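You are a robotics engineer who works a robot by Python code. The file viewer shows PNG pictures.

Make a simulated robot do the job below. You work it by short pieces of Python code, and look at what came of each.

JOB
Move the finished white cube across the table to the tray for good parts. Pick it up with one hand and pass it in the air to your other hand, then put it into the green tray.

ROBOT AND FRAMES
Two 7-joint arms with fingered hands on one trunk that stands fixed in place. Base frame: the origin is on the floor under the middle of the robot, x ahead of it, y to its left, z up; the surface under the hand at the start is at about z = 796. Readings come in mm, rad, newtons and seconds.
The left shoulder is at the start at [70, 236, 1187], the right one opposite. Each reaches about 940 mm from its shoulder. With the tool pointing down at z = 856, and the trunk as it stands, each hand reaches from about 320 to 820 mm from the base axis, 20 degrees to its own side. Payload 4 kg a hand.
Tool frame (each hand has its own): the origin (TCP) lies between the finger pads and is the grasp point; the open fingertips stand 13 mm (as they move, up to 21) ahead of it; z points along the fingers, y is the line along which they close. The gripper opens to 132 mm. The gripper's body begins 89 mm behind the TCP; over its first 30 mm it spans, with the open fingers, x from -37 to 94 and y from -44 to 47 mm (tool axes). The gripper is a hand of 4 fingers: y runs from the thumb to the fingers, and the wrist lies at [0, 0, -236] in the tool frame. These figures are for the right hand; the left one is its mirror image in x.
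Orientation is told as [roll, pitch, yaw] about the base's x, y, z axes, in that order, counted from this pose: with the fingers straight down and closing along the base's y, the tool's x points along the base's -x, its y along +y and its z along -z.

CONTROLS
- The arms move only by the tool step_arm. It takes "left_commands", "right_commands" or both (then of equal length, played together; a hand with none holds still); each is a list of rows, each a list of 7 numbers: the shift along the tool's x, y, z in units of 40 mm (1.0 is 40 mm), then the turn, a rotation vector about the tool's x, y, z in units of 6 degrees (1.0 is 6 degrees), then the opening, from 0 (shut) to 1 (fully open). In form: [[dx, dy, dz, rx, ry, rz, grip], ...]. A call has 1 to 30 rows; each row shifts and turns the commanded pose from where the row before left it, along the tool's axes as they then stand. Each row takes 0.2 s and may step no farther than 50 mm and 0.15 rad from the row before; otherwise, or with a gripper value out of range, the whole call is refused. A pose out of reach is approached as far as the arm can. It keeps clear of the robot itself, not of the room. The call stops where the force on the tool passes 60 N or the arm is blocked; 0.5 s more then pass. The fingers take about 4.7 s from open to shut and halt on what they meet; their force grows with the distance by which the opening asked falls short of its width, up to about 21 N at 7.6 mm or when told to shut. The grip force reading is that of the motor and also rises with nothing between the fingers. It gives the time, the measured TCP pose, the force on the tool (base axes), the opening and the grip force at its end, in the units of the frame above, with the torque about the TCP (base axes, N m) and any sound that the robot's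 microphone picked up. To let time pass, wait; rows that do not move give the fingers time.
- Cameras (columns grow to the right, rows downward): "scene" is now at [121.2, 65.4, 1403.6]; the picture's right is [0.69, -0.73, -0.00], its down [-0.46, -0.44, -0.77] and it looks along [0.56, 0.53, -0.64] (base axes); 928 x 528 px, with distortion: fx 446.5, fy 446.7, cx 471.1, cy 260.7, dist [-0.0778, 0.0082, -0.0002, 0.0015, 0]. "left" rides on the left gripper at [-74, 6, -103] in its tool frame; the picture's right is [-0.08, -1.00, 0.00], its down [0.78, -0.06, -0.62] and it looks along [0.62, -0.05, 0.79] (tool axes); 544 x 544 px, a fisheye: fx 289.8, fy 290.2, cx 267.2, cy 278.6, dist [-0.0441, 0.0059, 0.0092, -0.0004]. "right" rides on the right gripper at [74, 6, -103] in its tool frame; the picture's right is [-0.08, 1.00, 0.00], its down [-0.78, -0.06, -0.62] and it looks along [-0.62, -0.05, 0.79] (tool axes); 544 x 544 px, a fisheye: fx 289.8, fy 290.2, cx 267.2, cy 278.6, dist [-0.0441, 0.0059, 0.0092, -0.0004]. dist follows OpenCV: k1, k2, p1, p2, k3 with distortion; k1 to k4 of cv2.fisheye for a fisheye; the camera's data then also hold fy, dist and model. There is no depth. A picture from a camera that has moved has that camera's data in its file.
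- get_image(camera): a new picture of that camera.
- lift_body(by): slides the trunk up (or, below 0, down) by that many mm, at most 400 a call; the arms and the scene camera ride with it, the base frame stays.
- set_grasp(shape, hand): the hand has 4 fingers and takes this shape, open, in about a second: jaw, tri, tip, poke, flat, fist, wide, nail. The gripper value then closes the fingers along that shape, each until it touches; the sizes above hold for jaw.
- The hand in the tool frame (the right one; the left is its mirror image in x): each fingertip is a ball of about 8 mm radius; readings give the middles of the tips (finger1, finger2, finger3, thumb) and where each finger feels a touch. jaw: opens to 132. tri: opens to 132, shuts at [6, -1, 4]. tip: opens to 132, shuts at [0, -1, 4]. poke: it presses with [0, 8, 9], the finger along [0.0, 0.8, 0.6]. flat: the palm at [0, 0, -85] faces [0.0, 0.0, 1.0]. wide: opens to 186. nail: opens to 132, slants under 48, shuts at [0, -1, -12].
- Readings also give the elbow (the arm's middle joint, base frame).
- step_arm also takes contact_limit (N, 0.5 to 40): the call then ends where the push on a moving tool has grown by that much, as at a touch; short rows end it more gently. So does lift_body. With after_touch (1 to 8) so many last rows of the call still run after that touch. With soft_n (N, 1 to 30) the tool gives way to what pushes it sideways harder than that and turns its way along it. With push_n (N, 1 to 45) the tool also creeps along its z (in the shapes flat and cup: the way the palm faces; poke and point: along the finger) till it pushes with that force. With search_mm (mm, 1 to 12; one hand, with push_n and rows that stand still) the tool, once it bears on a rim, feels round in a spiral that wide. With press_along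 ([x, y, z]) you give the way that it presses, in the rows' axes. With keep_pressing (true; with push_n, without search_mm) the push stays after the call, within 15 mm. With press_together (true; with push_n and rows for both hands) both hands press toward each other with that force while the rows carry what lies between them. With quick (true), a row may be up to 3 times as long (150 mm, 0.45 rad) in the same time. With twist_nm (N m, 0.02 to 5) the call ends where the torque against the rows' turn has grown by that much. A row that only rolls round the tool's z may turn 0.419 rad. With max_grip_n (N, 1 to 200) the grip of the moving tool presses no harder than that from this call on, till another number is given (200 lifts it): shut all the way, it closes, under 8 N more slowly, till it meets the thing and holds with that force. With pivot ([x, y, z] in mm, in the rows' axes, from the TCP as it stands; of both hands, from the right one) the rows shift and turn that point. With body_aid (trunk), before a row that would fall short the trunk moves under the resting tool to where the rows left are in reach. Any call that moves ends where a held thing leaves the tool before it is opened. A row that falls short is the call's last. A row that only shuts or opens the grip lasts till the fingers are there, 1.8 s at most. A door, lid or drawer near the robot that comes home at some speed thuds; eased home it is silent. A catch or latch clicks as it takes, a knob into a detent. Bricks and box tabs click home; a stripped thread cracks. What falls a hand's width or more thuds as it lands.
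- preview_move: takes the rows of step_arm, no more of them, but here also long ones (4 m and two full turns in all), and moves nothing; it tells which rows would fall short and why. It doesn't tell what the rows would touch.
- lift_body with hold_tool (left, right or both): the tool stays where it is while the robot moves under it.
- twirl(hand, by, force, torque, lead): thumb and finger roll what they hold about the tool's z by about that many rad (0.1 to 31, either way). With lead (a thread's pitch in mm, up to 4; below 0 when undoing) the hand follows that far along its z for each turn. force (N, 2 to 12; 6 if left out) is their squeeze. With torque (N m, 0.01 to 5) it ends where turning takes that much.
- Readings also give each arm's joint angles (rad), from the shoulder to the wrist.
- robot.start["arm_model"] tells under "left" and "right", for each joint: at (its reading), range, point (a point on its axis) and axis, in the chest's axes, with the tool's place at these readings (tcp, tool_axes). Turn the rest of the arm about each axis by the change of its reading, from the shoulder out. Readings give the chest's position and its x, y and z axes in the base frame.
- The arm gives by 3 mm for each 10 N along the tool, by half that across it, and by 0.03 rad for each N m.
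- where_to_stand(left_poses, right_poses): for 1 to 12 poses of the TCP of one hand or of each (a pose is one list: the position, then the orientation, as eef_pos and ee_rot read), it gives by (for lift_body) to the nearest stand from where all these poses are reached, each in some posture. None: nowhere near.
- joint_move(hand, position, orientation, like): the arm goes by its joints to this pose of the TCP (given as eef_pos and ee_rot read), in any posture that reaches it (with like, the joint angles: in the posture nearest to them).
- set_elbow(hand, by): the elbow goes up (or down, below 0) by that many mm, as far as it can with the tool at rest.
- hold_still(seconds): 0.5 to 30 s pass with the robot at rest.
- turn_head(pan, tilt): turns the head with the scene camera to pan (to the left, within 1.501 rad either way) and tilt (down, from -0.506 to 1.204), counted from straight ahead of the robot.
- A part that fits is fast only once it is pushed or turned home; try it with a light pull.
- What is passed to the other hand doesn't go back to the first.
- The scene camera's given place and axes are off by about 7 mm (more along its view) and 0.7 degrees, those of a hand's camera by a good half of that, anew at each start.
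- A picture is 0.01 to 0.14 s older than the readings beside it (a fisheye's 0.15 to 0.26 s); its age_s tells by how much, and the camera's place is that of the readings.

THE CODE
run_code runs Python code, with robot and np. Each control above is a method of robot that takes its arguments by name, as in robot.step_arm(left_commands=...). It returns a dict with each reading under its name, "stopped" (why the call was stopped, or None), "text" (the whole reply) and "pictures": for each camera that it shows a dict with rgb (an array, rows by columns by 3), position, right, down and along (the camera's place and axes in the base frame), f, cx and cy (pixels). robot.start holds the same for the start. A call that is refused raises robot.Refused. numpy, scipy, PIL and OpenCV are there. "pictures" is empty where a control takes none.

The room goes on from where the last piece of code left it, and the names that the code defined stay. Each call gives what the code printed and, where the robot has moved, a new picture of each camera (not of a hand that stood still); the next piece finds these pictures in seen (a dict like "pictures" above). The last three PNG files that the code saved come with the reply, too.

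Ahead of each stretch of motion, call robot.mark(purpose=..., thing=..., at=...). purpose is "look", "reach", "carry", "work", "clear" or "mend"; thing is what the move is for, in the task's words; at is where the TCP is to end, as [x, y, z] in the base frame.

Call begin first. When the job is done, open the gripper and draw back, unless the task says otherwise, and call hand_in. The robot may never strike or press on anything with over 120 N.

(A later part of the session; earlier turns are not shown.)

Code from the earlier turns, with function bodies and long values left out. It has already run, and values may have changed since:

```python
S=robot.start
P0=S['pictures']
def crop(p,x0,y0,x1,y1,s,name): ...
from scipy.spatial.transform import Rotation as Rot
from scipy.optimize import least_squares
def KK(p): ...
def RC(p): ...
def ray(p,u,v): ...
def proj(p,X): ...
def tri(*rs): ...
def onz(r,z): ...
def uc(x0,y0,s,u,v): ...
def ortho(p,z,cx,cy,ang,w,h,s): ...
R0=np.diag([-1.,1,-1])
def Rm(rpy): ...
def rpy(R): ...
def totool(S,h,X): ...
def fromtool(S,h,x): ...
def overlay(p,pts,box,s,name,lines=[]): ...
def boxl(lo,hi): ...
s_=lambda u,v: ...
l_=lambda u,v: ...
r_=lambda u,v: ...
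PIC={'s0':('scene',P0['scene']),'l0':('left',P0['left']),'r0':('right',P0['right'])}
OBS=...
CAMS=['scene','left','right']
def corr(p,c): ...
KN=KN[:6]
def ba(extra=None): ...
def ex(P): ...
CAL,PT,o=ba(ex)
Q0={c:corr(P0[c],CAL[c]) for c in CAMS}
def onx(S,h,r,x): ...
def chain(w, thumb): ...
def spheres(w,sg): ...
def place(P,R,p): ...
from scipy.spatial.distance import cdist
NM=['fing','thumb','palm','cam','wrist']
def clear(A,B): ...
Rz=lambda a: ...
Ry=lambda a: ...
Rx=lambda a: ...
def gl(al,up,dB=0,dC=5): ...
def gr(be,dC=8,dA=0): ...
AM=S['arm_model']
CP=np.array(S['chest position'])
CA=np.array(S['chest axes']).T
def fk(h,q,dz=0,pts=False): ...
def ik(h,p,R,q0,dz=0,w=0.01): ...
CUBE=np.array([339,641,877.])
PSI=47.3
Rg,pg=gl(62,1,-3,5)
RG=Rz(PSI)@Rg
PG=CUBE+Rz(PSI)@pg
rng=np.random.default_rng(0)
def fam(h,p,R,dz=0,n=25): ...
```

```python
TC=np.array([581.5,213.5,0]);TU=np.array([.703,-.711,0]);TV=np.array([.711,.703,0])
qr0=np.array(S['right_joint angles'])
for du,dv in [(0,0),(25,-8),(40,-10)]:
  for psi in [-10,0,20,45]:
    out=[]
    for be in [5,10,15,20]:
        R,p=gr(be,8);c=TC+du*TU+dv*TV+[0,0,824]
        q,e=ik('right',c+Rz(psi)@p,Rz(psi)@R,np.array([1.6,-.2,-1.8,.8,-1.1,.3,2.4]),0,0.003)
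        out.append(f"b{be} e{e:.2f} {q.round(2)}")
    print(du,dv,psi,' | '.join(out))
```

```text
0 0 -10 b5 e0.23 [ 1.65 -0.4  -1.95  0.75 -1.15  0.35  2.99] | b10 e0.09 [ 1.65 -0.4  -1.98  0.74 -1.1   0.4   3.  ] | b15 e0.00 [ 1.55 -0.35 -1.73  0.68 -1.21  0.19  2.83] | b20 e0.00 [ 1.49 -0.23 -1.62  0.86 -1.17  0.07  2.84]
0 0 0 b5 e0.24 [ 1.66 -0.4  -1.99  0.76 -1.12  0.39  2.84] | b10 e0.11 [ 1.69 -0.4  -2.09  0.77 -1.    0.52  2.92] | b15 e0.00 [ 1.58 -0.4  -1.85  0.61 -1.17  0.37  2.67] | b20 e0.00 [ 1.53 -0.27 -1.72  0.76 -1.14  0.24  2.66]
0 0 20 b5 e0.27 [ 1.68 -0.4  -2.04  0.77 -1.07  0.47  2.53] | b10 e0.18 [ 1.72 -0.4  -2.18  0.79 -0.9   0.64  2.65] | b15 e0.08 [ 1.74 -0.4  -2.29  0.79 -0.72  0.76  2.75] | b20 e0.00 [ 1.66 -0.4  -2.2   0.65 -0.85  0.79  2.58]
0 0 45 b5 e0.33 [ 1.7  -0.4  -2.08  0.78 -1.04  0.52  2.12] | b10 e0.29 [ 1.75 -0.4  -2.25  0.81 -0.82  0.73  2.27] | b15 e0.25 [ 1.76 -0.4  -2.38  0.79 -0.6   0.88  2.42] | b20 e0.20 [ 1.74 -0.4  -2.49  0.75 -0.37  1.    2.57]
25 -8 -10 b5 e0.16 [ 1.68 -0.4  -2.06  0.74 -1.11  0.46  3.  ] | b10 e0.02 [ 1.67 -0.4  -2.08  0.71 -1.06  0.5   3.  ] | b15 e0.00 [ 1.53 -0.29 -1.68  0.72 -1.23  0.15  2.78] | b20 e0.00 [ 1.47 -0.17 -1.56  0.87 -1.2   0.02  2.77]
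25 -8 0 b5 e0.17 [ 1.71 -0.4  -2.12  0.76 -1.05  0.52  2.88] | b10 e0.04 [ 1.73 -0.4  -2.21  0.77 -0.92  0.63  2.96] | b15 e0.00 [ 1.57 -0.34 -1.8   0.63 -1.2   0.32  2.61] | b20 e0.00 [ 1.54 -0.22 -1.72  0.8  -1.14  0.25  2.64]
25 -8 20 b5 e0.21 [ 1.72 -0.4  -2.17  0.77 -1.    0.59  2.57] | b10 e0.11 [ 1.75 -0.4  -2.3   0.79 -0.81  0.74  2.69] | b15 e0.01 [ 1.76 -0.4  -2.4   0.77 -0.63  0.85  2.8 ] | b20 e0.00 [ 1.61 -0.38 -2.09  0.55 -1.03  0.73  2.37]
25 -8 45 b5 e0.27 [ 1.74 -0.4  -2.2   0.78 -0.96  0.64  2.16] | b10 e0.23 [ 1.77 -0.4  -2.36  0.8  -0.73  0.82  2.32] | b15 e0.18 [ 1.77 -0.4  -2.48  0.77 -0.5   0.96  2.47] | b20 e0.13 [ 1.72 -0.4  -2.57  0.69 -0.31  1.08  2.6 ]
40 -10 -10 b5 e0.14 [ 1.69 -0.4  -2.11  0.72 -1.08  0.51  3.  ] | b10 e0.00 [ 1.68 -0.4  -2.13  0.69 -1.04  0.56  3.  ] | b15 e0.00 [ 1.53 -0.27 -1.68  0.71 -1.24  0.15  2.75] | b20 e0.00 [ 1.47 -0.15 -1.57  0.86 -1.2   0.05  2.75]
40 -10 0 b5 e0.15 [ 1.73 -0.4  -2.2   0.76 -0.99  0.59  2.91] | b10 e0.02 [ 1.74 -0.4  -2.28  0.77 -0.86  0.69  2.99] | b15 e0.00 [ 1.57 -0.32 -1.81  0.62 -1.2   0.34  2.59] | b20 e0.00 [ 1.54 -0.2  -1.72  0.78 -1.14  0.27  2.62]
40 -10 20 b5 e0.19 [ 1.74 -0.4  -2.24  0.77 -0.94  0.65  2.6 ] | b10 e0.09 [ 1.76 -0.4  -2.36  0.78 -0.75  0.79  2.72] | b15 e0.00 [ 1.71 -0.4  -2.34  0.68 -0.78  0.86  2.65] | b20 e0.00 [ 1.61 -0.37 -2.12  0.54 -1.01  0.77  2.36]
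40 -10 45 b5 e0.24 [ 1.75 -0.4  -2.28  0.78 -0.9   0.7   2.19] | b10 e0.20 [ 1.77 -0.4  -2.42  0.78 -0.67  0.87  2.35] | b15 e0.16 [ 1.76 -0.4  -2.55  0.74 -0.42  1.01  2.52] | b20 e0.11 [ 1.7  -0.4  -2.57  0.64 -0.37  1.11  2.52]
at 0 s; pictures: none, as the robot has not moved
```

```python
from scipy.optimize import minimize
def best(h,p,R,q0,dz=0):
    lo,hi=np.array(AM[h]['range']).T
    def f(q):
        P,RR=fk(h,q,dz);m=np.minimum(q-lo,hi-q)
        return np.r_[(P-p)/20,Rot.from_matrix(RR@R.T).as_rotvec()*10,0.3*np.maximum(0.6-m,0)**2,0.003*(q-q0)]
    o=least_squares(f,np.clip(q0,lo+1e-3,hi-1e-3),bounds=(lo,hi),max_nfev=80);q=o.x
    return q.round(2),round(float(np.linalg.norm(o.fun[:6])),2),round(float(np.minimum(q-lo,hi-q).min()),2),fk(h,q,dz,True)[3].round()
ql=np.array([-0.5,2.05,-1.1,2.3,1.2,-1.05,-2.9])
for dz in [-100,0,80,160,250]: print('grasp',dz,best('left',PG,RG,ql,dz))
for H in [(560,80,980),(600,120,950),(600,50,1000)]:
  for psi in [0,-15,-30]:
    for roll in [0,-15]:
        F=Rz(psi)@Rx(roll);R1,p1=gl(62,1,-3,5);R2,p2=gr(15,8)
        print(H,psi,roll,best('left',H+F@p1,F@R1,np.array([0.3,1.5,-1.2,2.,0.5,-.5,-2.6])),best('right',H+F@p2,F@R2,np.array([1.8,-.2,-1.8,.9,-1.1,.3,2.6])))
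```

```text
grasp -100 (array([ 0.77,  2.31, -1.5 ,  2.49,  0.06, -0.89, -2.62]), 0.0, 0.02, array([ -75.,  513., 1241.]))
grasp 0 (array([-0.63,  2.13, -1.02,  2.32,  1.25, -1.06, -2.86]), 0.02, 0.14, array([ 178.,  544., 1307.]))
grasp 80 (array([-1.05,  1.91, -0.61,  2.12,  1.33, -1.1 , -3.  ]), 0.05, 0.0, array([ 169.,  568., 1295.]))
grasp 160 (array([ 1.09,  1.47, -2.57,  1.9 ,  1.08, -0.99, -3.  ]), 0.52, 0.0, array([ 102.,  579., 1301.]))
grasp 250 (array([ 0.66,  1.21, -2.29,  1.58,  1.12, -1.06, -2.86]), 0.0, 0.14, array([ 142.,  551., 1311.]))
(560, 80, 980) 0 0 (array([ 0.33,  0.01, -0.32,  2.33, -1.47, -1.79, -3.  ]), 0.16, 0.0, array([211., 228., 869.])) (array([ 1.91,  0.12, -1.73,  1.36, -1.26,  0.43,  2.89]), 0.0, 0.11, array([ 400., -246., 1299.]))
(560, 80, 980) 0 -15 (array([ 0.33,  0.22, -0.34,  2.4 , -1.2 , -1.54, -2.89]), 0.01, 0.12, array([208., 299., 874.])) (array([ 2.08, -0.18, -2.02,  1.14, -1.28,  0.68,  2.88]), 0.0, 0.12, array([ 371., -145., 1339.]))
(560, 80, 980) -15 0 (array([ 1.91,  0.64, -2.  ,  2.41, -1.03, -1.05, -1.79]), 0.0, 0.1, array([ 354.,  418., 1273.])) (array([ 1.76,  0.11, -1.49,  1.29, -1.47,  0.22,  3.  ]), 0.72, 0.0, array([ 412., -243., 1256.]))
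(560, 80, 980) -15 -15 (array([ 0.71,  0.81, -0.74,  2.41, -0.98, -1.03, -2.57]), 0.0, 0.1, array([ 254.,  472., 1011.])) (array([ 1.98, -0.19, -1.88,  1.03, -1.47,  0.55,  3.  ]), 0.15, 0.0, array([ 381., -142., 1314.]))
(560, 80, 980) -30 0 (array([ 1.91,  0.97, -2.17,  2.4 , -0.25, -0.77, -2.77]), 0.0, 0.11, array([ 280.,  508., 1244.])) (array([ 1.82, -0.  , -1.62,  1.04, -1.47,  0.39,  3.  ]), 2.71, 0.0, array([ 407., -204., 1273.]))
(560, 80, 980) -30 -15 (array([ 1.83,  1.09, -2.11,  2.36, -0.17, -0.56, -2.7 ]), 0.0, 0.15, array([ 253.,  530., 1220.])) (array([ 2.01, -0.4 , -2.22,  0.71, -1.47,  0.95,  3.  ]), 1.41, 0.0, array([ 358.,  -77., 1303.]))
(600, 120, 950) 0 0 (array([ 0.55,  0.49, -0.59,  2.25, -1.18, -1.51, -2.78]), 0.01, 0.22, array([257., 382., 933.])) (array([ 1.87, -0.08, -1.84,  1.04, -1.21,  0.51,  2.78]), 0.0, 0.22, array([ 401., -179., 1280.]))
(600, 120, 950) 0 -15 (array([ 1.31,  0.87, -1.5 ,  2.3 , -0.84, -1.2 , -2.12]), 0.0, 0.22, array([ 311.,  479., 1125.])) (array([ 2.04, -0.4 , -2.33,  0.87, -1.04,  0.92,  2.93]), 0.16, 0.0, array([ 356.,  -79., 1310.]))
(600, 120, 950) -15 0 (array([ 1.78,  0.9 , -2.08,  2.31, -0.38, -1.  , -2.57]), 0.0, 0.2, array([ 305.,  490., 1221.])) (array([ 1.76, -0.04, -1.6 ,  1.06, -1.37,  0.23,  2.98]), 0.01, 0.02, array([ 410., -190., 1251.]))
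(600, 120, 950) -15 -15 (array([ 1.73,  1.02, -2.1 ,  2.3 , -0.13, -0.81, -2.62]), 0.0, 0.22, array([ 273.,  518., 1205.])) (array([ 1.97, -0.4 , -2.19,  0.75, -1.26,  0.81,  3.  ]), 0.24, 0.0, array([ 363.,  -77., 1290.]))
(600, 120, 950) -30 0 (array([ 1.91,  1.02, -2.3 ,  2.26, -0.05, -0.61, -2.95]), 0.01, 0.05, array([ 266.,  519., 1235.])) (array([ 1.72, -0.15, -1.53,  0.81, -1.47,  0.18,  3.  ]), 1.39, 0.0, array([ 405., -154., 1239.]))
(600, 120, 950) -30 -15 (array([ 1.81,  1.11, -2.2 ,  2.21, -0.05, -0.4 , -2.82]), 0.0, 0.19, array([ 245.,  535., 1212.])) (array([ 1.86, -0.4 , -2.  ,  0.57, -1.47,  0.63,  3.  ]), 0.73, 0.0, array([ 369.,  -74., 1264.]))
(600, 50, 1000) 0 0 (array([ 0.48, -0.03, -0.37,  2.17, -1.42, -1.81, -3.  ]), 0.05, 0.0, array([256., 211., 894.])) (array([ 2.  ,  0.11, -1.88,  1.23, -1.2 ,  0.59,  2.79]), 0.0, 0.21, array([ 391., -243., 1324.]))
(600, 50, 1000) 0 -15 (array([ 0.48,  0.14, -0.4 ,  2.24, -1.22, -1.58, -2.86]), 0.01, 0.15, array([256., 273., 895.])) (array([ 2.12, -0.21, -2.19,  1.01, -1.23,  0.84,  2.77]), 0.0, 0.19, array([ 364., -139., 1348.]))
(600, 50, 1000) -15 0 (array([ 1.91,  0.57, -1.93,  2.27, -1.  , -0.95, -1.86]), 0.0, 0.24, array([ 365.,  397., 1279.])) (array([ 1.88,  0.15, -1.64,  1.25, -1.37,  0.34,  3.  ]), 0.01, 0.0, array([ 403., -256., 1291.]))
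(600, 50, 1000) -15 -15 (array([ 1.02,  0.75, -0.98,  2.28, -1.  , -1.  , -2.42]), 0.0, 0.24, array([ 310.,  452., 1059.])) (array([ 2.07, -0.21, -2.11,  0.95, -1.35,  0.77,  2.93]), 0.0, 0.07, array([ 371., -138., 1335.]))
(600, 50, 1000) -30 0 (array([ 1.94,  0.83, -2.09,  2.28, -0.37, -0.71, -2.6 ]), 0.0, 0.24, array([ 313.,  473., 1265.])) (array([ 1.86,  0.05, -1.63,  1.03, -1.47,  0.37,  3.  ]), 1.71, 0.0, array([ 405., -223., 1285.]))
(600, 50, 1000) -30 -15 (array([ 1.86,  0.94, -2.05,  2.24, -0.25, -0.53, -2.56]), 0.0, 0.27, array([ 292.,  498., 1239.])) (array([ 2.03, -0.31, -2.18,  0.73, -1.47,  0.86,  3.  ]), 0.51, 0.0, array([ 368., -105., 1314.]))
at 0 s; pictures: none, as the robot has not moved
```

```python
def pose(r,h): return np.array(r[h+'_eef_pos'],float),Rm(r[h+'_ee_rot'])
def slerp(Ra,Rb,t): return Ra@Rot.from_rotvec(t*Rot.from_matrix(Ra.T@Rb).as_rotvec()).as_matrix()
def line(a,b,n,ease=False):
    ts=np.arange(1,n+1)/n
    if ease: ts=0.5*ts+0.5*(3*ts**2-2*ts**3)
    return [(a[0]+(b[0]-a[0])*t,slerp(a[1],b[1],t)) for t in ts]
def rows(start,path,g):
    p,R=start;out=[];g=np.broadcast_to(g,len(path))
    for (p2,R2),gi in zip(path,g):
        out.append([float(x) for x in np.r_[R.T@(p2-p)/40,np.degrees(Rot.from_matrix(R.T@R2).as_rotvec())/6,gi]]);p,R=p2,R2
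    return out
L0=pose(S,'left');Rr0=pose(S,'right')
B=Rz(PSI)[:,0]
PRE=(PG-25*B+[0,0,70],RG)
path=line(L0,PRE,14,True)+line(PRE,(PG,RG),4)
r=robot.preview_move(left_commands=rows(L0,path,0.7));print(r)
H=np.array([620,120,970.]);F=Rz(-5);R1,p1=gl(62,1,-3,5)
UP=(PG+[0,0,70],RG)
path=line(L0,PRE,8,True)+line(PRE,(PG,RG),2)+line((PG,RG),UP,2)+line(UP,(H+F@p1,F@R1),16)
r=robot.preview_move(left_commands=rows(L0,path,0.7));print(r)
```

```text
{'stopped': None, 'text': 'left hand would fall short: row 9, 10, 11, 12, 13, 14 (row 9: joint 4 at its end (1 is at the shoulder); short by 11.0 mm and 0.052 rad; another posture of the arm reaches the last pose; with body_aid the robot looks for a place from which the rows are in reach)\nleft fingertips at the last pose, as now bent (base frame): [[284.0, 692.0, 907.0], [277.0, 684.0, 887.0], [269.0, 676.0, 866.0], [386.0, 582.0, 887.0]]', 'left hand would fall short': 'row 9, 10, 11, 12, 13, 14 (row 9: joint 4 at its end (1 is at the shoulder); short by 11.0 mm and 0.052 rad; another posture of the arm reaches the last pose; with body_aid the robot looks for a place from which the rows are in reach)', 'left fingertips at the last pose, as now bent (base frame)': [[284.0, 692.0, 907.0], [277.0, 684.0, 887.0], [269.0, 676.0, 866.0], [386.0, 582.0, 887.0]], 'pictures': {}}
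{'stopped': None, 'text': 'left hand would fall short: row 5, 6, 7, 8, 9, 10, 11, 14, 15, 16, 17, 18, 19, 20, 21, 22, 23, 24, 25, 26, 27, 28 (row 5: joint 4 at its end (1 is at the shoulder); short by 5.0 mm and 0.035 rad; another posture of the arm reaches the last pose; with body_aid the robot looks for a place from which the rows are in reach)\nleft fingertips at the last pose, as now bent (base frame): [[627.0, 193.0, 999.0], [616.0, 194.0, 979.0], [605.0, 195.0, 958.0], [602.0, 45.0, 979.0]]', 'left hand would fall short': 'row 5, 6, 7, 8, 9, 10, 11, 14, 15, 16, 17, 18, 19, 20, 21, 22, 23, 24, 25, 26, 27, 28 (row 5: joint 4 at its end (1 is at the shoulder); short by 5.0 mm and 0.035 rad; another posture of the arm reaches the last pose; with body_aid the robot looks for a place from which the rows are in reach)', 'left fingertips at the last pose, as now bent (base frame)': [[627.0, 193.0, 999.0], [616.0, 194.0, 979.0], [605.0, 195.0, 958.0], [602.0, 45.0, 979.0]], 'pictures': {}}
at 0 s; pictures: scene
```

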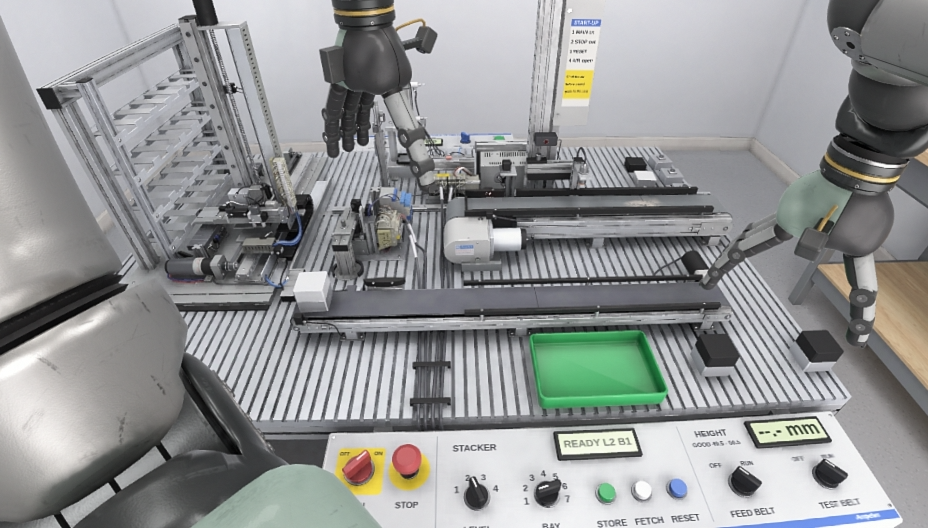

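```python
from scipy.interpolate import PchipInterpolator
SH=np.array([70,236,1187.])
def LR(psi,al): return Rz(psi)@Ry(-al)@R0
def spl(W,n,ease=True):
    W=np.array(W,float);d=np.diff(W,axis=0);L=np.sqrt((d[:,:3]**2).sum(1)+(d[:,3:]**2).sum(1)*30)
    s=np.r_[0,np.cumsum(L)];f=PchipInterpolator(s/s[-1],W);t=np.arange(1,n+1)/n
    if ease: t=0.5*t+0.5*(3*t**2-2*t**3)
    return [(w[:3],LR(w[3],w[4])) for w in f(t)]
def follow(h,path,q,dz=0,pr=True):
    for p,R in path:
        q,e=ik(h,p,R,q,dz,0.01)
        if pr: print(p.round(),round(np.linalg.norm(p-236*R[:,2]-SH*[1,1 if h=='left' else -1,1]-[0,0,dz])),q.round(2),round(e,3),fk(h,q,dz,True)[3].round())
    return q
pa=spl([[*L0[0],0,0],[365,620,1030,33,28],[*(PG+[0,0,55]),PSI,52],[*PG,PSI,62]],12,False)
q=follow('left',pa,np.array(S['left_joint angles']))
HL=H+F@p1
pb=spl([[*PG,PSI,62],[*(PG+[0,0,45]),PSI,62],[440,580,965,33,62],[570,400,975,13,62],[*HL,-5,62]],14,False)
q=follow('left',pb,q)
print(robot.preview_move(left_commands=rows(L0,pa+pb,0.7))['text'])
for n,uv in [('motor foot',(480,268)),('rack post',(152,268)),('conv2 foot',(598,246))]: print(n,onz(ray(Q0['scene'],*uv),796))
for z in [880,900,920]: print(z,onz(ray(Q0['scene'],470,218),z))
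for z in [900,950,1000]: print('mast',z,onz(ray(Q0['scene'],282,180),z))
```

```text
[ 396.  497. 1149.] 452 [ 0.08  2.48 -0.08  1.84 -1.22  0.85 -2.66] 0.0 [  79.  451. 1461.]
[ 392.  530. 1129.] 449 [ 0.16  2.4  -0.17  1.86 -1.2   0.73 -2.61] 0.0 [  60.  474. 1442.]
[ 387.  559. 1108.] 443 [ 0.26  2.33 -0.27  1.89 -1.16  0.61 -2.55] 0.0 [  40.  492. 1421.]
[ 382.  583. 1087.] 433 [ 0.37  2.28 -0.39  1.94 -1.12  0.49 -2.48] 0.0 [  18.  506. 1401.]
[ 376.  602. 1066.] 418 [ 0.49  2.26 -0.53  2.   -1.05  0.35 -2.41] 0.0 [  -4.  513. 1385.]
[ 369.  615. 1044.] 400 [ 0.59  2.26 -0.67  2.08 -0.97  0.2  -2.34] 0.0 [ -24.  516. 1372.]
[ 362.  622. 1022.] 376 [ 0.67  2.27 -0.81  2.17 -0.89  0.03 -2.27] 0.0 [ -41.  516. 1363.]
[ 351.  626. 1001.] 348 [ 0.72  2.29 -0.95  2.27 -0.79 -0.18 -2.19] 0.0 [ -55.  514. 1356.]
[338. 629. 978.] 323 [ 0.76  2.29 -1.11  2.36 -0.67 -0.43 -2.17] 0.0 [ -62.  515. 1347.]
[331. 631. 953.] 308 [ 0.79  2.25 -1.31  2.41 -0.46 -0.69 -2.26] 0.0 [ -63.  523. 1332.]
[330. 631. 924.] 311 [ 0.79  2.18 -1.59  2.41  0.02 -0.88 -2.62] 0.0 [ -54.  537. 1309.]
[330. 631. 888.] 329 [-0.07  1.98 -1.34  2.33  1.03 -1.   -3.  ] 0.002 [  85.  565. 1299.]
[330. 631. 936.] 304 [-0.06  2.19 -1.31  2.42  0.86 -0.98 -2.78] 0.0 [  89.  535. 1365.]
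[361. 619. 952.] 304 [-0.07  2.27 -1.2   2.42  0.68 -0.95 -2.64] 0.0 [  95.  520. 1387.]
[412. 596. 962.] 315 [-0.09  2.29 -1.02  2.39  0.5  -0.9  -2.54] 0.0 [ 105.  514. 1393.]
[451. 571. 966.] 324 [-0.12  2.28 -0.88  2.36  0.39 -0.87 -2.5 ] 0.0 [ 115.  515. 1391.]
[485. 540. 969.] 329 [-0.17  2.26 -0.72  2.35  0.29 -0.86 -2.47] 0.0 [ 127.  516. 1386.]
[518. 501. 971.] 333 [-0.25  2.24 -0.54  2.34  0.18 -0.87 -2.43] 0.0 [ 146.  517. 1379.]
[546. 459. 973.] 336 [-0.36  2.25 -0.35  2.33  0.08 -0.88 -2.37] 0.0 [ 171.  511. 1375.]
[565. 415. 975.] 336 [-0.47  2.29 -0.18  2.33  0.01 -0.9  -2.3 ] 0.0 [ 199.  499. 1376.]
[577. 372. 976.] 333 [-0.55  2.35 -0.05  2.34 -0.05 -0.92 -2.22] 0.0 [ 224.  482. 1379.]
[586. 326. 977.] 331 [-0.63  2.44  0.09  2.34 -0.14 -0.95 -2.11] 0.0 [ 252.  458. 1384.]
[594. 278. 978.] 333 [-0.7   2.53  0.23  2.34 -0.27 -0.96 -1.96] 0.0 [ 280.  427. 1389.]
[601. 228. 979.] 337 [-0.8   2.57  0.43  2.32 -0.47 -0.97 -1.84] 0.0 [ 303.  413. 1376.]
[605. 176. 980.] 345 [-0.95  2.57  0.69  2.29 -0.72 -0.98 -1.75] 0.0 [ 329.  407. 1345.]
[606. 121. 981.] 356 [-1.15  2.57  0.99  2.24 -0.95 -1.01 -1.73] 0.018 [ 356.  402. 1296.]
left hand would fall short: row 12 (row 12: joint 7 at its end (1 is at the shoulder); short by 9.0 mm and 0.035 rad; another posture of the arm reaches the last pose; with body_aid the robot looks for a place from which the rows are in reach)
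left fingertips at the last pose, as now bent (base frame): [[627.0, 193.0, 999.0], [616.0, 194.0, 978.0], [605.0, 195.0, 958.0], [602.0, 44.0, 978.0]]
motor foot [656.959 533.295 796.   ]
rack post [ 160.26  1065.871  796.   ]
conv2 foot [895.617 388.803 796.   ]
880 [689.679 592.67  880.   ]
900 [668.206 572.471 900.   ]
920 [646.734 552.273 920.   ]
mast 900 [ 484.35  1008.362  900.   ]
mast 950 [448.613 915.322 950.   ]
mast 1000 [ 412.877  822.282 1000.   ]
at 0 s; pictures: scene
```

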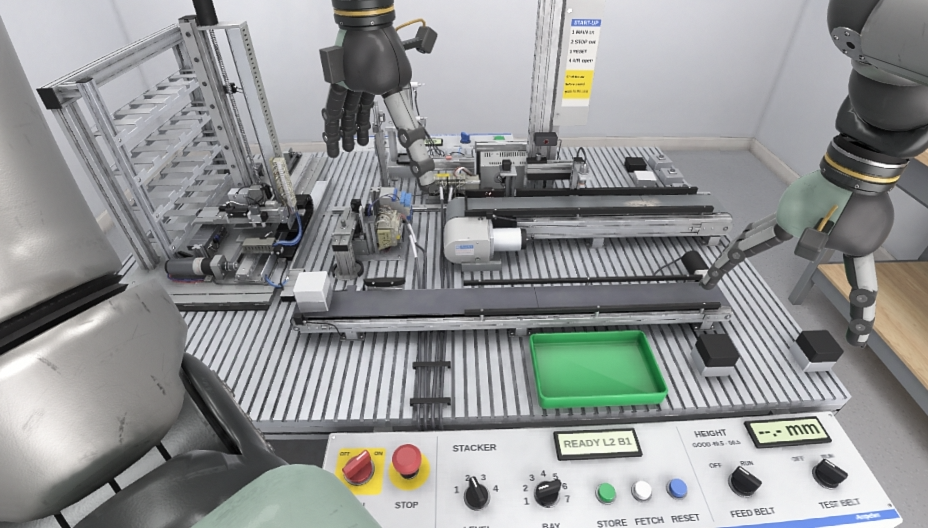

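```python
def short(r): return r['text'].split('\n')[0][:230]
for al in [62,60,58]:
  for a1 in [8,4]:
    Rg,pg=gl(al,1,-3,5);RG=Rz(PSI)@Rg;PG=CUBE+Rz(PSI)@pg
    pa=spl([[*L0[0],0,0],[365,620,1030,33,28],[*(PG+[0,0,55]),PSI,al-a1]],14,True)
    pb=line(pa[-1],(PG,RG),10)+[(PG,RG)]*2
    print(al,a1,short(robot.preview_move(left_commands=rows(L0,pa+pb,0.7))))
for al in [58,60,62,65]:
    print(al,[(be,dA,float(clear(place(spheres(50,-1),*gl(al,1,dB,5)),place(spheres(70,1),*gr(be,9,dA)))[0])) for be in [13,15] for dA in [0,2] for dB in [-3,3]])
```

```text
62 8 every row is in reach
62 4 every row is in reach
60 8 every row is in reach
60 4 every row is in reach
58 8 every row is in reach
58 4 every row is in reach
58 [(13, 0, 5.9), (13, 0, 0.0), (13, 2, 5.9), (13, 2, 0.1), (15, 0, 6.3), (15, 0, 0.6), (15, 2, 6.0), (15, 2, 0.2)]
60 [(13, 0, 9.0), (13, 0, 4.2), (13, 2, 10.2), (13, 2, 4.2), (15, 0, 7.8), (15, 0, 4.6), (15, 2, 9.4), (15, 2, 4.3)]
62 [(13, 0, 10.1), (13, 0, 7.3), (13, 2, 11.8), (13, 2, 8.6), (15, 0, 9.0), (15, 0, 6.1), (15, 2, 10.7), (15, 2, 7.8)]
65 [(13, 0, 11.7), (13, 0, 8.7), (13, 2, 13.3), (13, 2, 10.4), (15, 0, 10.6), (15, 0, 7.5), (15, 2, 12.2), (15, 2, 9.3)]
at 0 s; pictures: scene
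```

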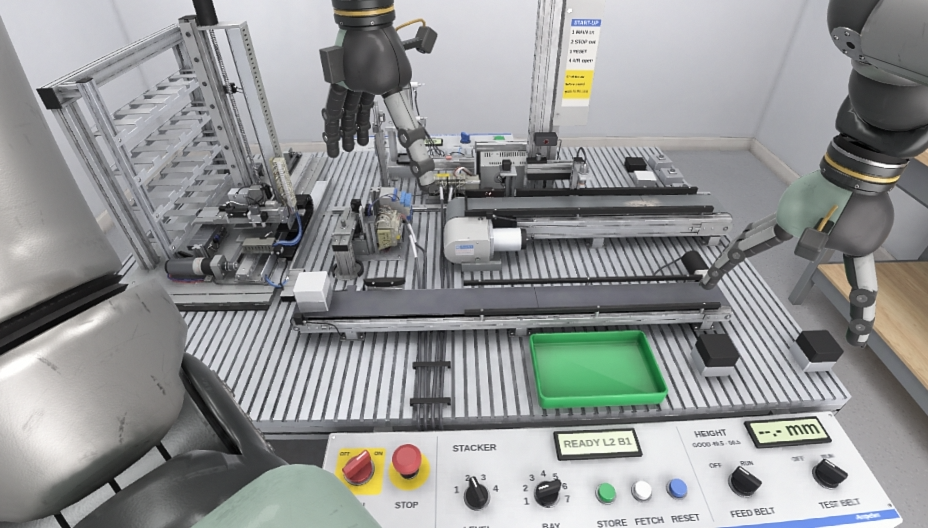

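```python
AL=62
Rg,pg=gl(AL,1,-4,5);RG=Rz(PSI)@Rg;PG=CUBE+Rz(PSI)@pg
pa=spl([[*L0[0],0,0],[365,620,1030,33,28],[*(PG+[0,0,55]),PSI,AL-6]],15,True)
rw=rows(L0,pa,0.68);print(np.abs(np.array(rw)).max(0),short(robot.preview_move(left_commands=rw)))
robot.mark(purpose='reach',thing='finished white cube',at=[float(x) for x in PG])
r1=robot.step_arm(left_commands=rw);print(r1['text']);CL=pa[-1];print(CL[0],rpy(CL[1]))
```

```text
[0.322 0.588 0.456 0.291 0.871 0.68  0.68 ] every row is in reach
clock: 3.5
left_eef_pos: [329.2, 630.2, 944.1]
left_ee_rot: [0.009, -0.979, 0.822]
left_contact_force: [-0.3, 0.0, 0.4]
left_torque: [0.03, -0.02, 0.02]
left_grip_width: 89.7
left_finger_force: 0.0
left_shape: jaw
left_fingertips: [[-23.3, 52.8, 4.6], [0.5, 53.2, 5.4], [23.3, 52.7, 5.0], [-0.4, -55.0, 4.2]]
left_joint angles: [0.92, 2.238, -1.569, 2.45, -0.161, -0.873, -2.557]
left_elbow: [-79.0, 527.6, 1303.0]
right_eef_pos: [593.0, 35.7, 1080.0]
right_ee_rot: [-0.002, 0.002, 0.003]
right_contact_force: [0.0, -0.2, -0.3]
right_torque: [0.0, -0.02, 0.01]
right_grip_width: 131.6
right_finger_force: 0.0
right_shape: jaw
right_fingertips: [[24.0, 74.3, 5.6], [-0.3, 73.3, 4.2], [-23.1, 74.1, 4.8], [-0.4, -74.9, 4.3]]
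right_joint angles: [2.18, -0.175, -2.086, 0.953, -1.463, 0.838, 1.011]
right_elbow: [353.9, -146.2, 1368.3]
left joints allow a turn about the tool's z of: [0.524, -5.76]
trunk travel left (down, up): [-667.0, 273.0]
chest position: [2.9, 3.8, 1187.1]
chest axes: [[1.0, 0.0, -0.0023], [0.0, 1.0, -0.0023], [0.0023, 0.0023, 1.0]]
head pan, tilt: [0.754, 0.686]
[329.102 630.274 942.634] [ 0.    -0.977  0.826]
at 4 s; pictures: scene, left
```

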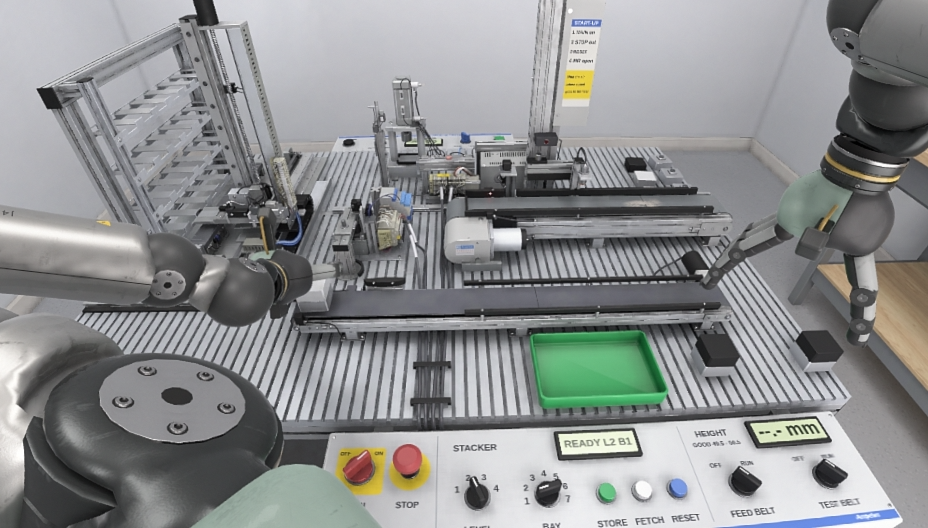

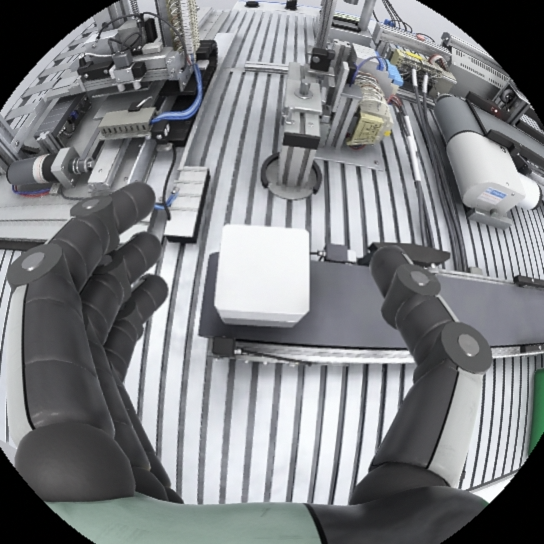

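```python
P1=dict(seen)
def cubel(c,R,a=25): return [(c+R@x,c+R@y) for x,y in boxl([-a]*3,[a]*3)]
overlay(corr(P1['left'],CAL['left']),fromtool(r1,'left',r1['left_fingertips']),(100,160,440,380),4,'a.png',cubel(CUBE,Rz(PSI)))
crop(P1['left'],190,210,340,370,7,'b.png')
crop(P1['left'],150,30,450,250,4,'c.png')
```

```text
at 4 s; pictures: a.png, b.png, c.png
```

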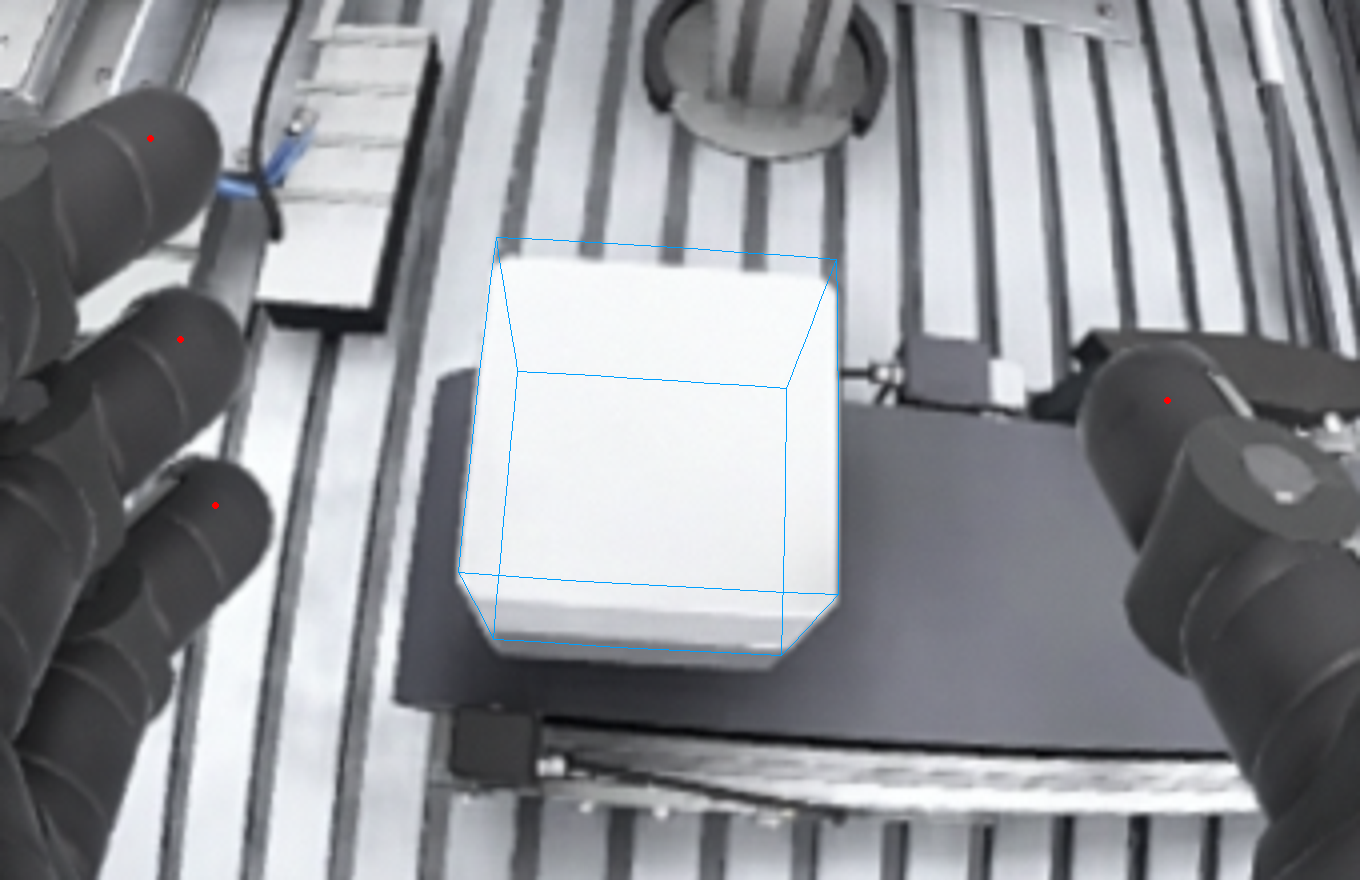

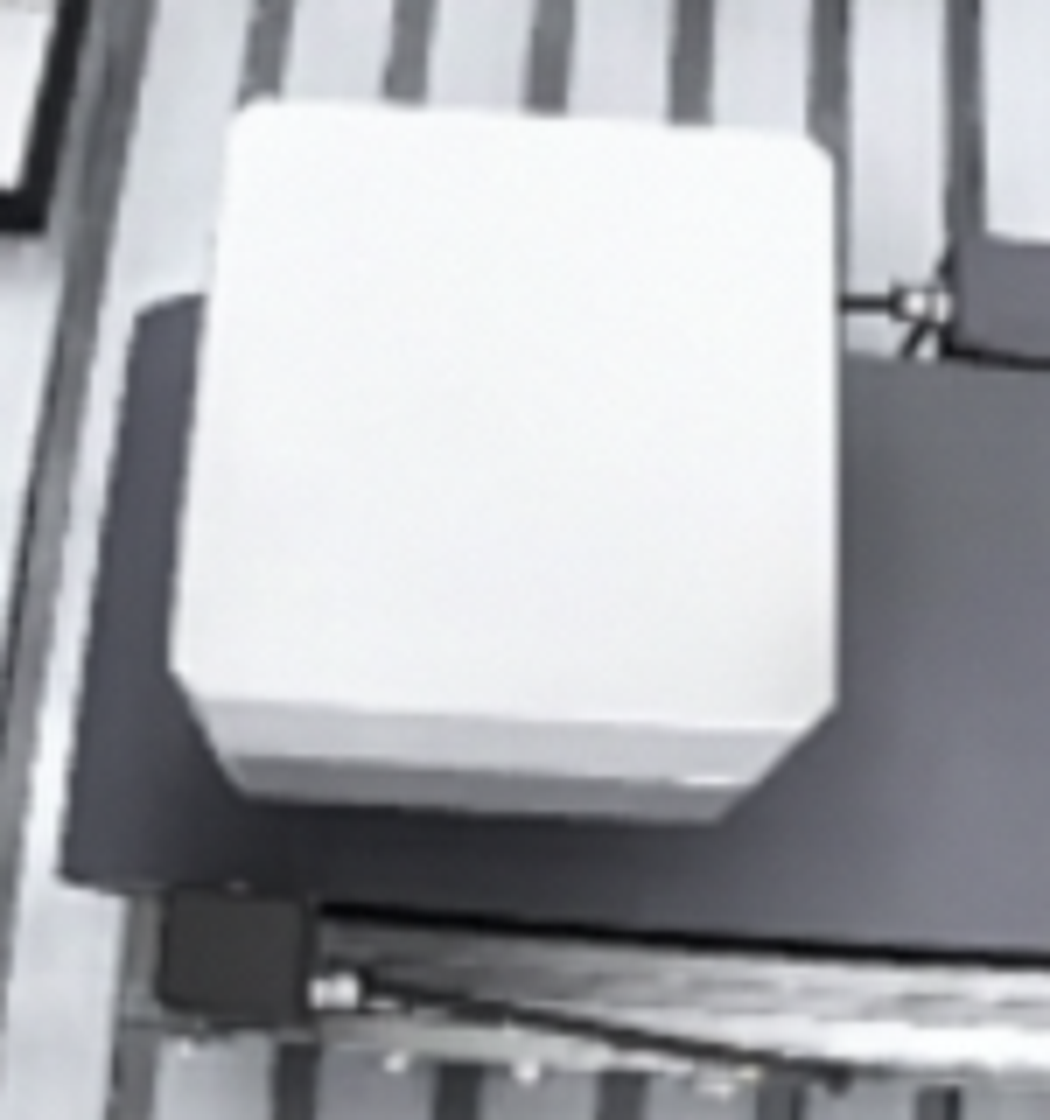

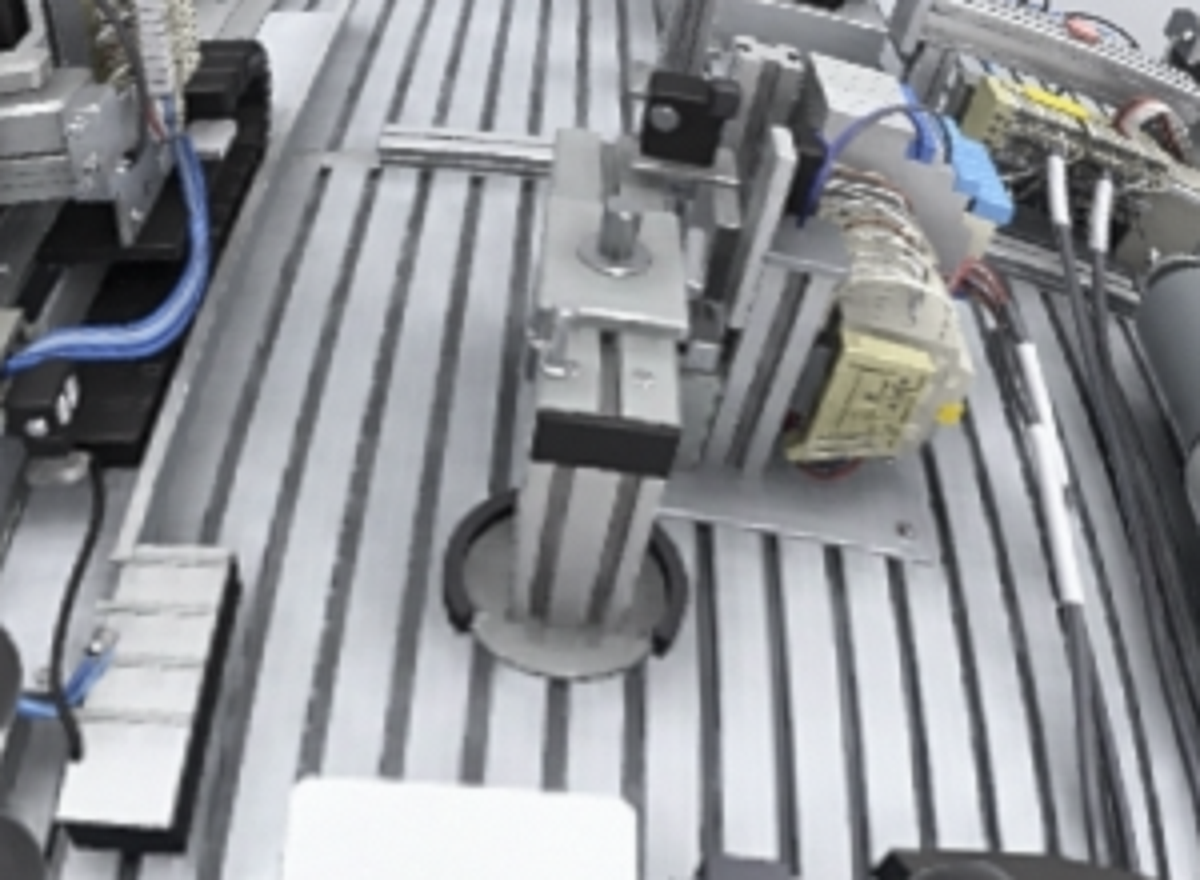

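```python
PIC['l1']=('left',P1['left'])
for i,uv in enumerate([(236,98),(833,140),(834,728),(168,692),(733,821)]): OBS['c%d'%i].append(('l1',uc(190,210,7,*uv)))
OBS['cap'].append(('l1',uc(150,30,4,607,442)))
OBS['sleeve']=[('l0',uc(0,0,4,637,125)),('l1',uc(150,30,4,1073,602)),('s0',uc(0,0,2,832,514))]
OBS['scr']=[('l0',uc(0,0,4,352,420)),('l1',uc(150,30,4,643,377))]
OBS['sensor']=[('l0',uc(90,120,8,530,637)),('l1',uc(190,210,7,235,960))]
t1=fromtool(r1,'left',[[-23,53,5],[0,53,5],[23,53,5],[0,-55,4]])
for uv,X in zip([(155,152),(187,347),(217,513),(1160,422)],t1): KN.append(('l1',uc(100,160,4,*uv),X,1.2))
CAL,PT,o=ba(ex)
for c in CAMS: print(c,CAL[c][:3],np.degrees(CAL[c][3:]))
for n in PT:
    if n[0] in 'cst': print(n,PT[n])
C=np.array([PT['c%d'%i] for i in range(4)])
for i in range(4):
    d=C[(i+1)%4]-C[i];print(np.linalg.norm(d),np.degrees(np.arctan2(d[1],d[0])))
print(np.sqrt(np.mean(o.fun**2)),C.mean(0),np.mean([PT['tray'+i] for i in ['BL','BR','FR','FL']],0))
```

```text
scene [  7.788  -2.131 -13.259] [-0.29  -0.081  0.086]
left [-0.854  1.484 11.679] [-0.487  0.195  0.013]
right [2.161 1.867 0.738] [ 0.222  0.742 -0.487]
stop [267.617 316.381 827.805]
screwTL [220.155 435.01  791.413]
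screwTR [ 774.55  -116.942  791.368]
screwBR [ 673.12  -218.656  791.355]
clip1 [406.599 417.28  809.664]
clip2 [358.05  367.902 809.754]
trayBL [555.332 324.561 830.188]
trayBR [691.321 188.243 830.348]
trayFR [606.678 103.36  830.197]
trayFL [470.019 237.467 830.236]
tablecorner [ 828.101 -134.5    798.862]
c0 [335.059 672.669 905.006]
c1 [370.766 639.6   904.992]
c2 [338.108 603.997 904.832]
c3 [301.803 637.175 905.027]
c4 [337.906 603.943 856.482]
cap [440.807 712.237 877.257]
sleeve [560.345 628.936 829.381]
scr [456.561 718.864 884.298]
sensor [292.485 622.74  867.394]
48.66760800093771 -42.80379328347274
48.31225869355399 -132.52936248821229
49.18258859149154 137.57709136269835
48.6392060614383 46.86388679610067
0.7716897569049862 [336.434 638.36  904.964] [580.838 213.408 830.242]
at 4 s; pictures: none, as the robot has not moved
```

```python
Ql=corr(P1['left'],CAL['left']);Ql0=corr(P0['left'],CAL['left'])
for n,b,b0,x in [('f pip',(32,262),uc(0,160,5,182,500),-32),('f dip',(90,204),uc(0,160,5,335,233),-31),('t 1',(468,344),uc(360,220,5,482,592),-10),('t 2',(419,277),uc(360,220,5,440,302),-9.5)]:
    print(n,onx(r1,'left',ray(Ql,*b),x),onx(S,'left',ray(Ql0,*b0),x))
crop(P1['left'],0,0,544,544,2,'a.png')
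```

```text
f pip [-32.     58.61  -52.159] [-32.     60.488 -49.532]
f dip [-31.     59.769 -19.084] [-31.     72.637 -17.031]
t 1 [-10.    -60.679 -51.581] [-10.    -58.108 -47.755]
t 2 [ -9.5   -55.675 -18.184] [ -9.5   -71.909 -16.82 ]
at 4 s; pictures: a.png
```

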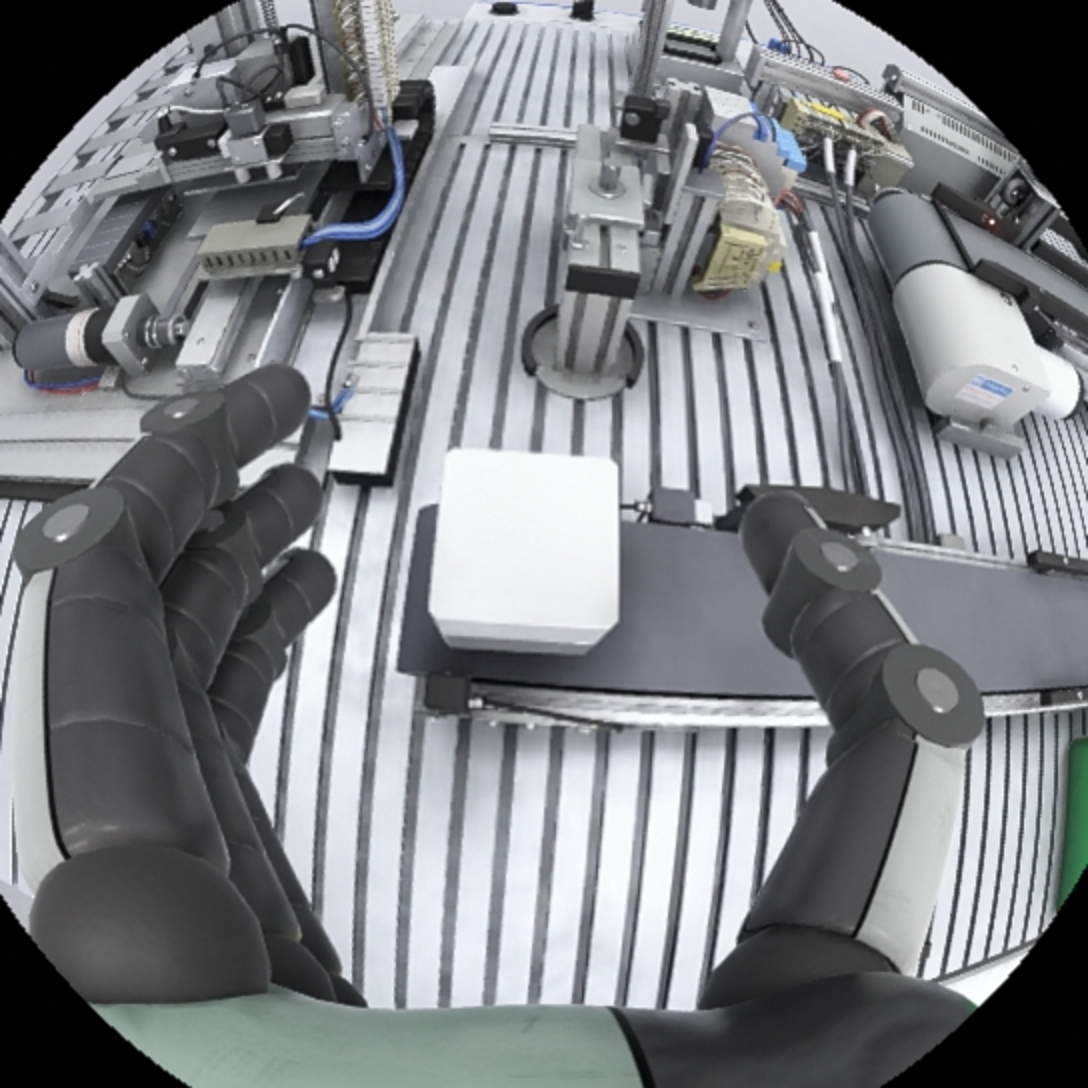

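```python
CH={0:{132:[[22,-85],[60,-50],[72,-18],[74,5]],90:[[22,-85],[58.5,-52],[60,-19],[53,5]],50:[[22,-85],[53,-47],[45,-16],[33,5]]},
    1:{132:[[-22,-85],[-58,-48],[-72,-17],[-76,4]],90:[[-22,-85],[-60.5,-51.5],[-55.5,-18],[-55,4]],50:[[-22,-85],[-57,-47],[-38,-18],[-35,4]]}}
def chain(w,th):
    ks=sorted(CH[th]);A=np.array([CH[th][k] for k in ks],float)
    return np.array([[np.interp(w,ks,A[:,i,j]) for j in range(2)] for i in range(4)])
def spheres(w,sg):
    P=[]
    for x,th in [(23,0),(0,0),(-23,0),(0,1)]:
        c=chain(w,th);rr=[11.5,11.5,10.5,10] if th else [10,10,9,8]
        for i in range(3):
            for t in np.linspace(0,1,7):
                q=c[i]*(1-t)+c[i+1]*t;P.append([x,q[0],q[1],rr[i]*(1-t)+rr[i+1]*t,th])
    for x in np.linspace(-32,32,9):
        for y in np.linspace(-39,42,11):
            for z in [-91,-102,-113,-124,-134]: P.append([x,y,z,6,2])
    al=np.array([-.62,0,.79]);dn=np.array([-.78,0,-.62])
    for a in [-4,-16]:
        for b in [-8,0,8]:
            for y in [-2,6,14]: P.append([*(np.array([74,y,-103])+a*al+b*dn),5,3])
    for x in [45,55,65]: P.append([x,6,-118,7,3])
    for z in [-165,-190,-215]: P.append([0,0,z,40,4])
    P.append([0,0,-240,55,4])
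    P=np.array(P,float);P[:,0]*=sg;return P
def gl(al,dB=0,dC=5): R=Ry(-al)@R0;return R,np.array([dB,0,dC])-R[:,2]*5
def gr(be,dC=8,dA=0,dB=0): R=Rx(be)@Rz(-90)@R0;return R,np.array([dB,dA,dC])-R[:,2]*5
CUBE=np.array([336.5,638.5,879.5]);PSI=47.3
sens=np.array([Rz(PSI).T@(onz(ray(Ql,*uc(190,210,7,*uv)),867.4)-CUBE) for uv in [(162,895),(312,900),(310,1022),(158,1012)]]);print(sens)
print('belt end',Rz(PSI).T@(onz(ray(Ql,*uc(190,210,7,85,680)),843)-CUBE))
lo=np.r_[sens.min(0)[:2],-40];hi=sens.max(0)
def boxd(P,lo,hi): return (np.linalg.norm(np.maximum(0,np.maximum(lo-P[:,:3],P[:,:3]-hi)),axis=1)-P[:,3]).min()
for al in [62,65,68,72]:
    for dB in [-6,-9,-12]:
        A=place(spheres(50,-1),*gl(al,dB,5));R2,p2=gr(14,8,1.5,2)
        cs=[clear(A,place(spheres(70,1),R2,p2-R2[:,2]*d+[0.25*d,0,0])) for d in [0,10,20,30,45,60,80]]
        Rg,pg=gl(al,dB,5);G=(CUBE+Rz(PSI)@pg,Rz(PSI)@Rg)
        print(al,dB,'sensor',round(boxd(A,lo,hi),1),cs[0],[float(c[0]) for c in cs],short(robot.preview_move(left_commands=rows(CL,line(CL,G,10)+[G]*2,0.6)))[:130])
```

```text
[[-36.101  28.703 -12.1  ]
 [-35.525  15.049 -12.1  ]
 [-46.628  14.56  -12.1  ]
 [-46.801  28.318 -12.1  ]]
belt end [-11.896  41.921 -36.5  ]
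62 -6 sensor 5.6 (np.float64(7.8), 'palm', 'thumb') [7.8, 5.4, 6.6, 11.6, 18.4, 15.6, 22.2] every row is in reach
62 -9 sensor 3.8 (np.float64(10.5), 'palm', 'thumb') [10.5, 8.3, 9.6, 14.4, 19.8, 17.5, 24.3] every row is in reach
62 -12 sensor 2.2 (np.float64(13.3), 'palm', 'thumb') [13.3, 11.1, 12.6, 17.2, 21.4, 19.5, 26.5] every row is in reach
65 -6 sensor 5.7 (np.float64(9.3), 'palm', 'thumb') [9.3, 8.1, 10.8, 16.6, 19.8, 19.2, 27.2] left hand would fall short: row 10 (row 10: joint 5, 7 at its end (1 is at the shoulder); short by 6.0 mm and 0.017 rad; another p
65 -9 sensor 4.1 (np.float64(11.9), 'palm', 'thumb') [11.9, 11.1, 13.8, 19.2, 21.7, 21.4, 29.5] left hand would fall short: row 10 (row 10: joint 5, 7 at its end (1 is at the shoulder); short by 6.0 mm and 0.035 rad; another p
65 -12 sensor 2.7 (np.float64(14.6), 'palm', 'thumb') [14.6, 14.0, 16.7, 19.2, 23.7, 23.7, 31.9] left hand would fall short: row 9, 10 (row 9: joint 5, 7 at its end (1 is at the shoulder); short by 5.0 mm and 0.017 rad; another
68 -6 sensor 6.0 (np.float64(10.8), 'palm', 'thumb') [10.8, 11.3, 15.2, 20.6, 22.2, 23.5, 32.7] left hand would fall short: row 8, 9, 10 (row 8: joint 5, 7 at its end (1 is at the shoulder); short by 6.0 mm and 0.017 rad; anot
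68 -9 sensor 4.6 (np.float64(13.6), 'palm', 'thumb') [13.6, 14.3, 17.7, 20.1, 24.4, 25.9, 35.1] left hand would fall short: row 8, 9, 10 (row 8: joint 5, 7 at its end (1 is at the shoulder); short by 6.0 mm and 0.035 rad; anot
68 -12 sensor 3.0 (np.float64(16.4), 'palm', 'thumb') [16.4, 17.1, 17.2, 19.8, 26.7, 28.4, 37.6] left hand would fall short: row 8, 9, 10 (row 8: joint 5, 7 at its end (1 is at the shoulder); short by 4.0 mm and 0.017 rad; anot
72 -6 sensor 6.6 (np.float64(13.6), 'palm', 'thumb') [13.6, 16.1, 18.9, 21.4, 26.6, 30.0, 40.5] left hand would fall short: row 5, 6, 7, 8, 9, 10 (row 5: joint 7 at its end (1 is at the shoulder); short by 5.0 mm and 0.017 rad
72 -9 sensor 5.1 (np.float64(16.6), 'palm', 'thumb') [16.6, 18.1, 18.2, 21.0, 29.0, 32.6, 43.0] left hand would fall short: row 6, 7, 8, 9, 10 (row 6: joint 5, 7 at its end (1 is at the shoulder); short by 5.0 mm and 0.017 rad
72 -12 sensor 3.6 (np.float64(17.9), 'thumb', 'thumb') [17.9, 17.4, 17.8, 20.7, 29.0, 35.2, 45.5] left hand would fall short: row 6, 7, 8, 9, 10 (row 6: joint 5, 7 at its end (1 is at the shoulder); short by 5.0 mm and 0.035 rad
at 4 s; pictures: scene
```

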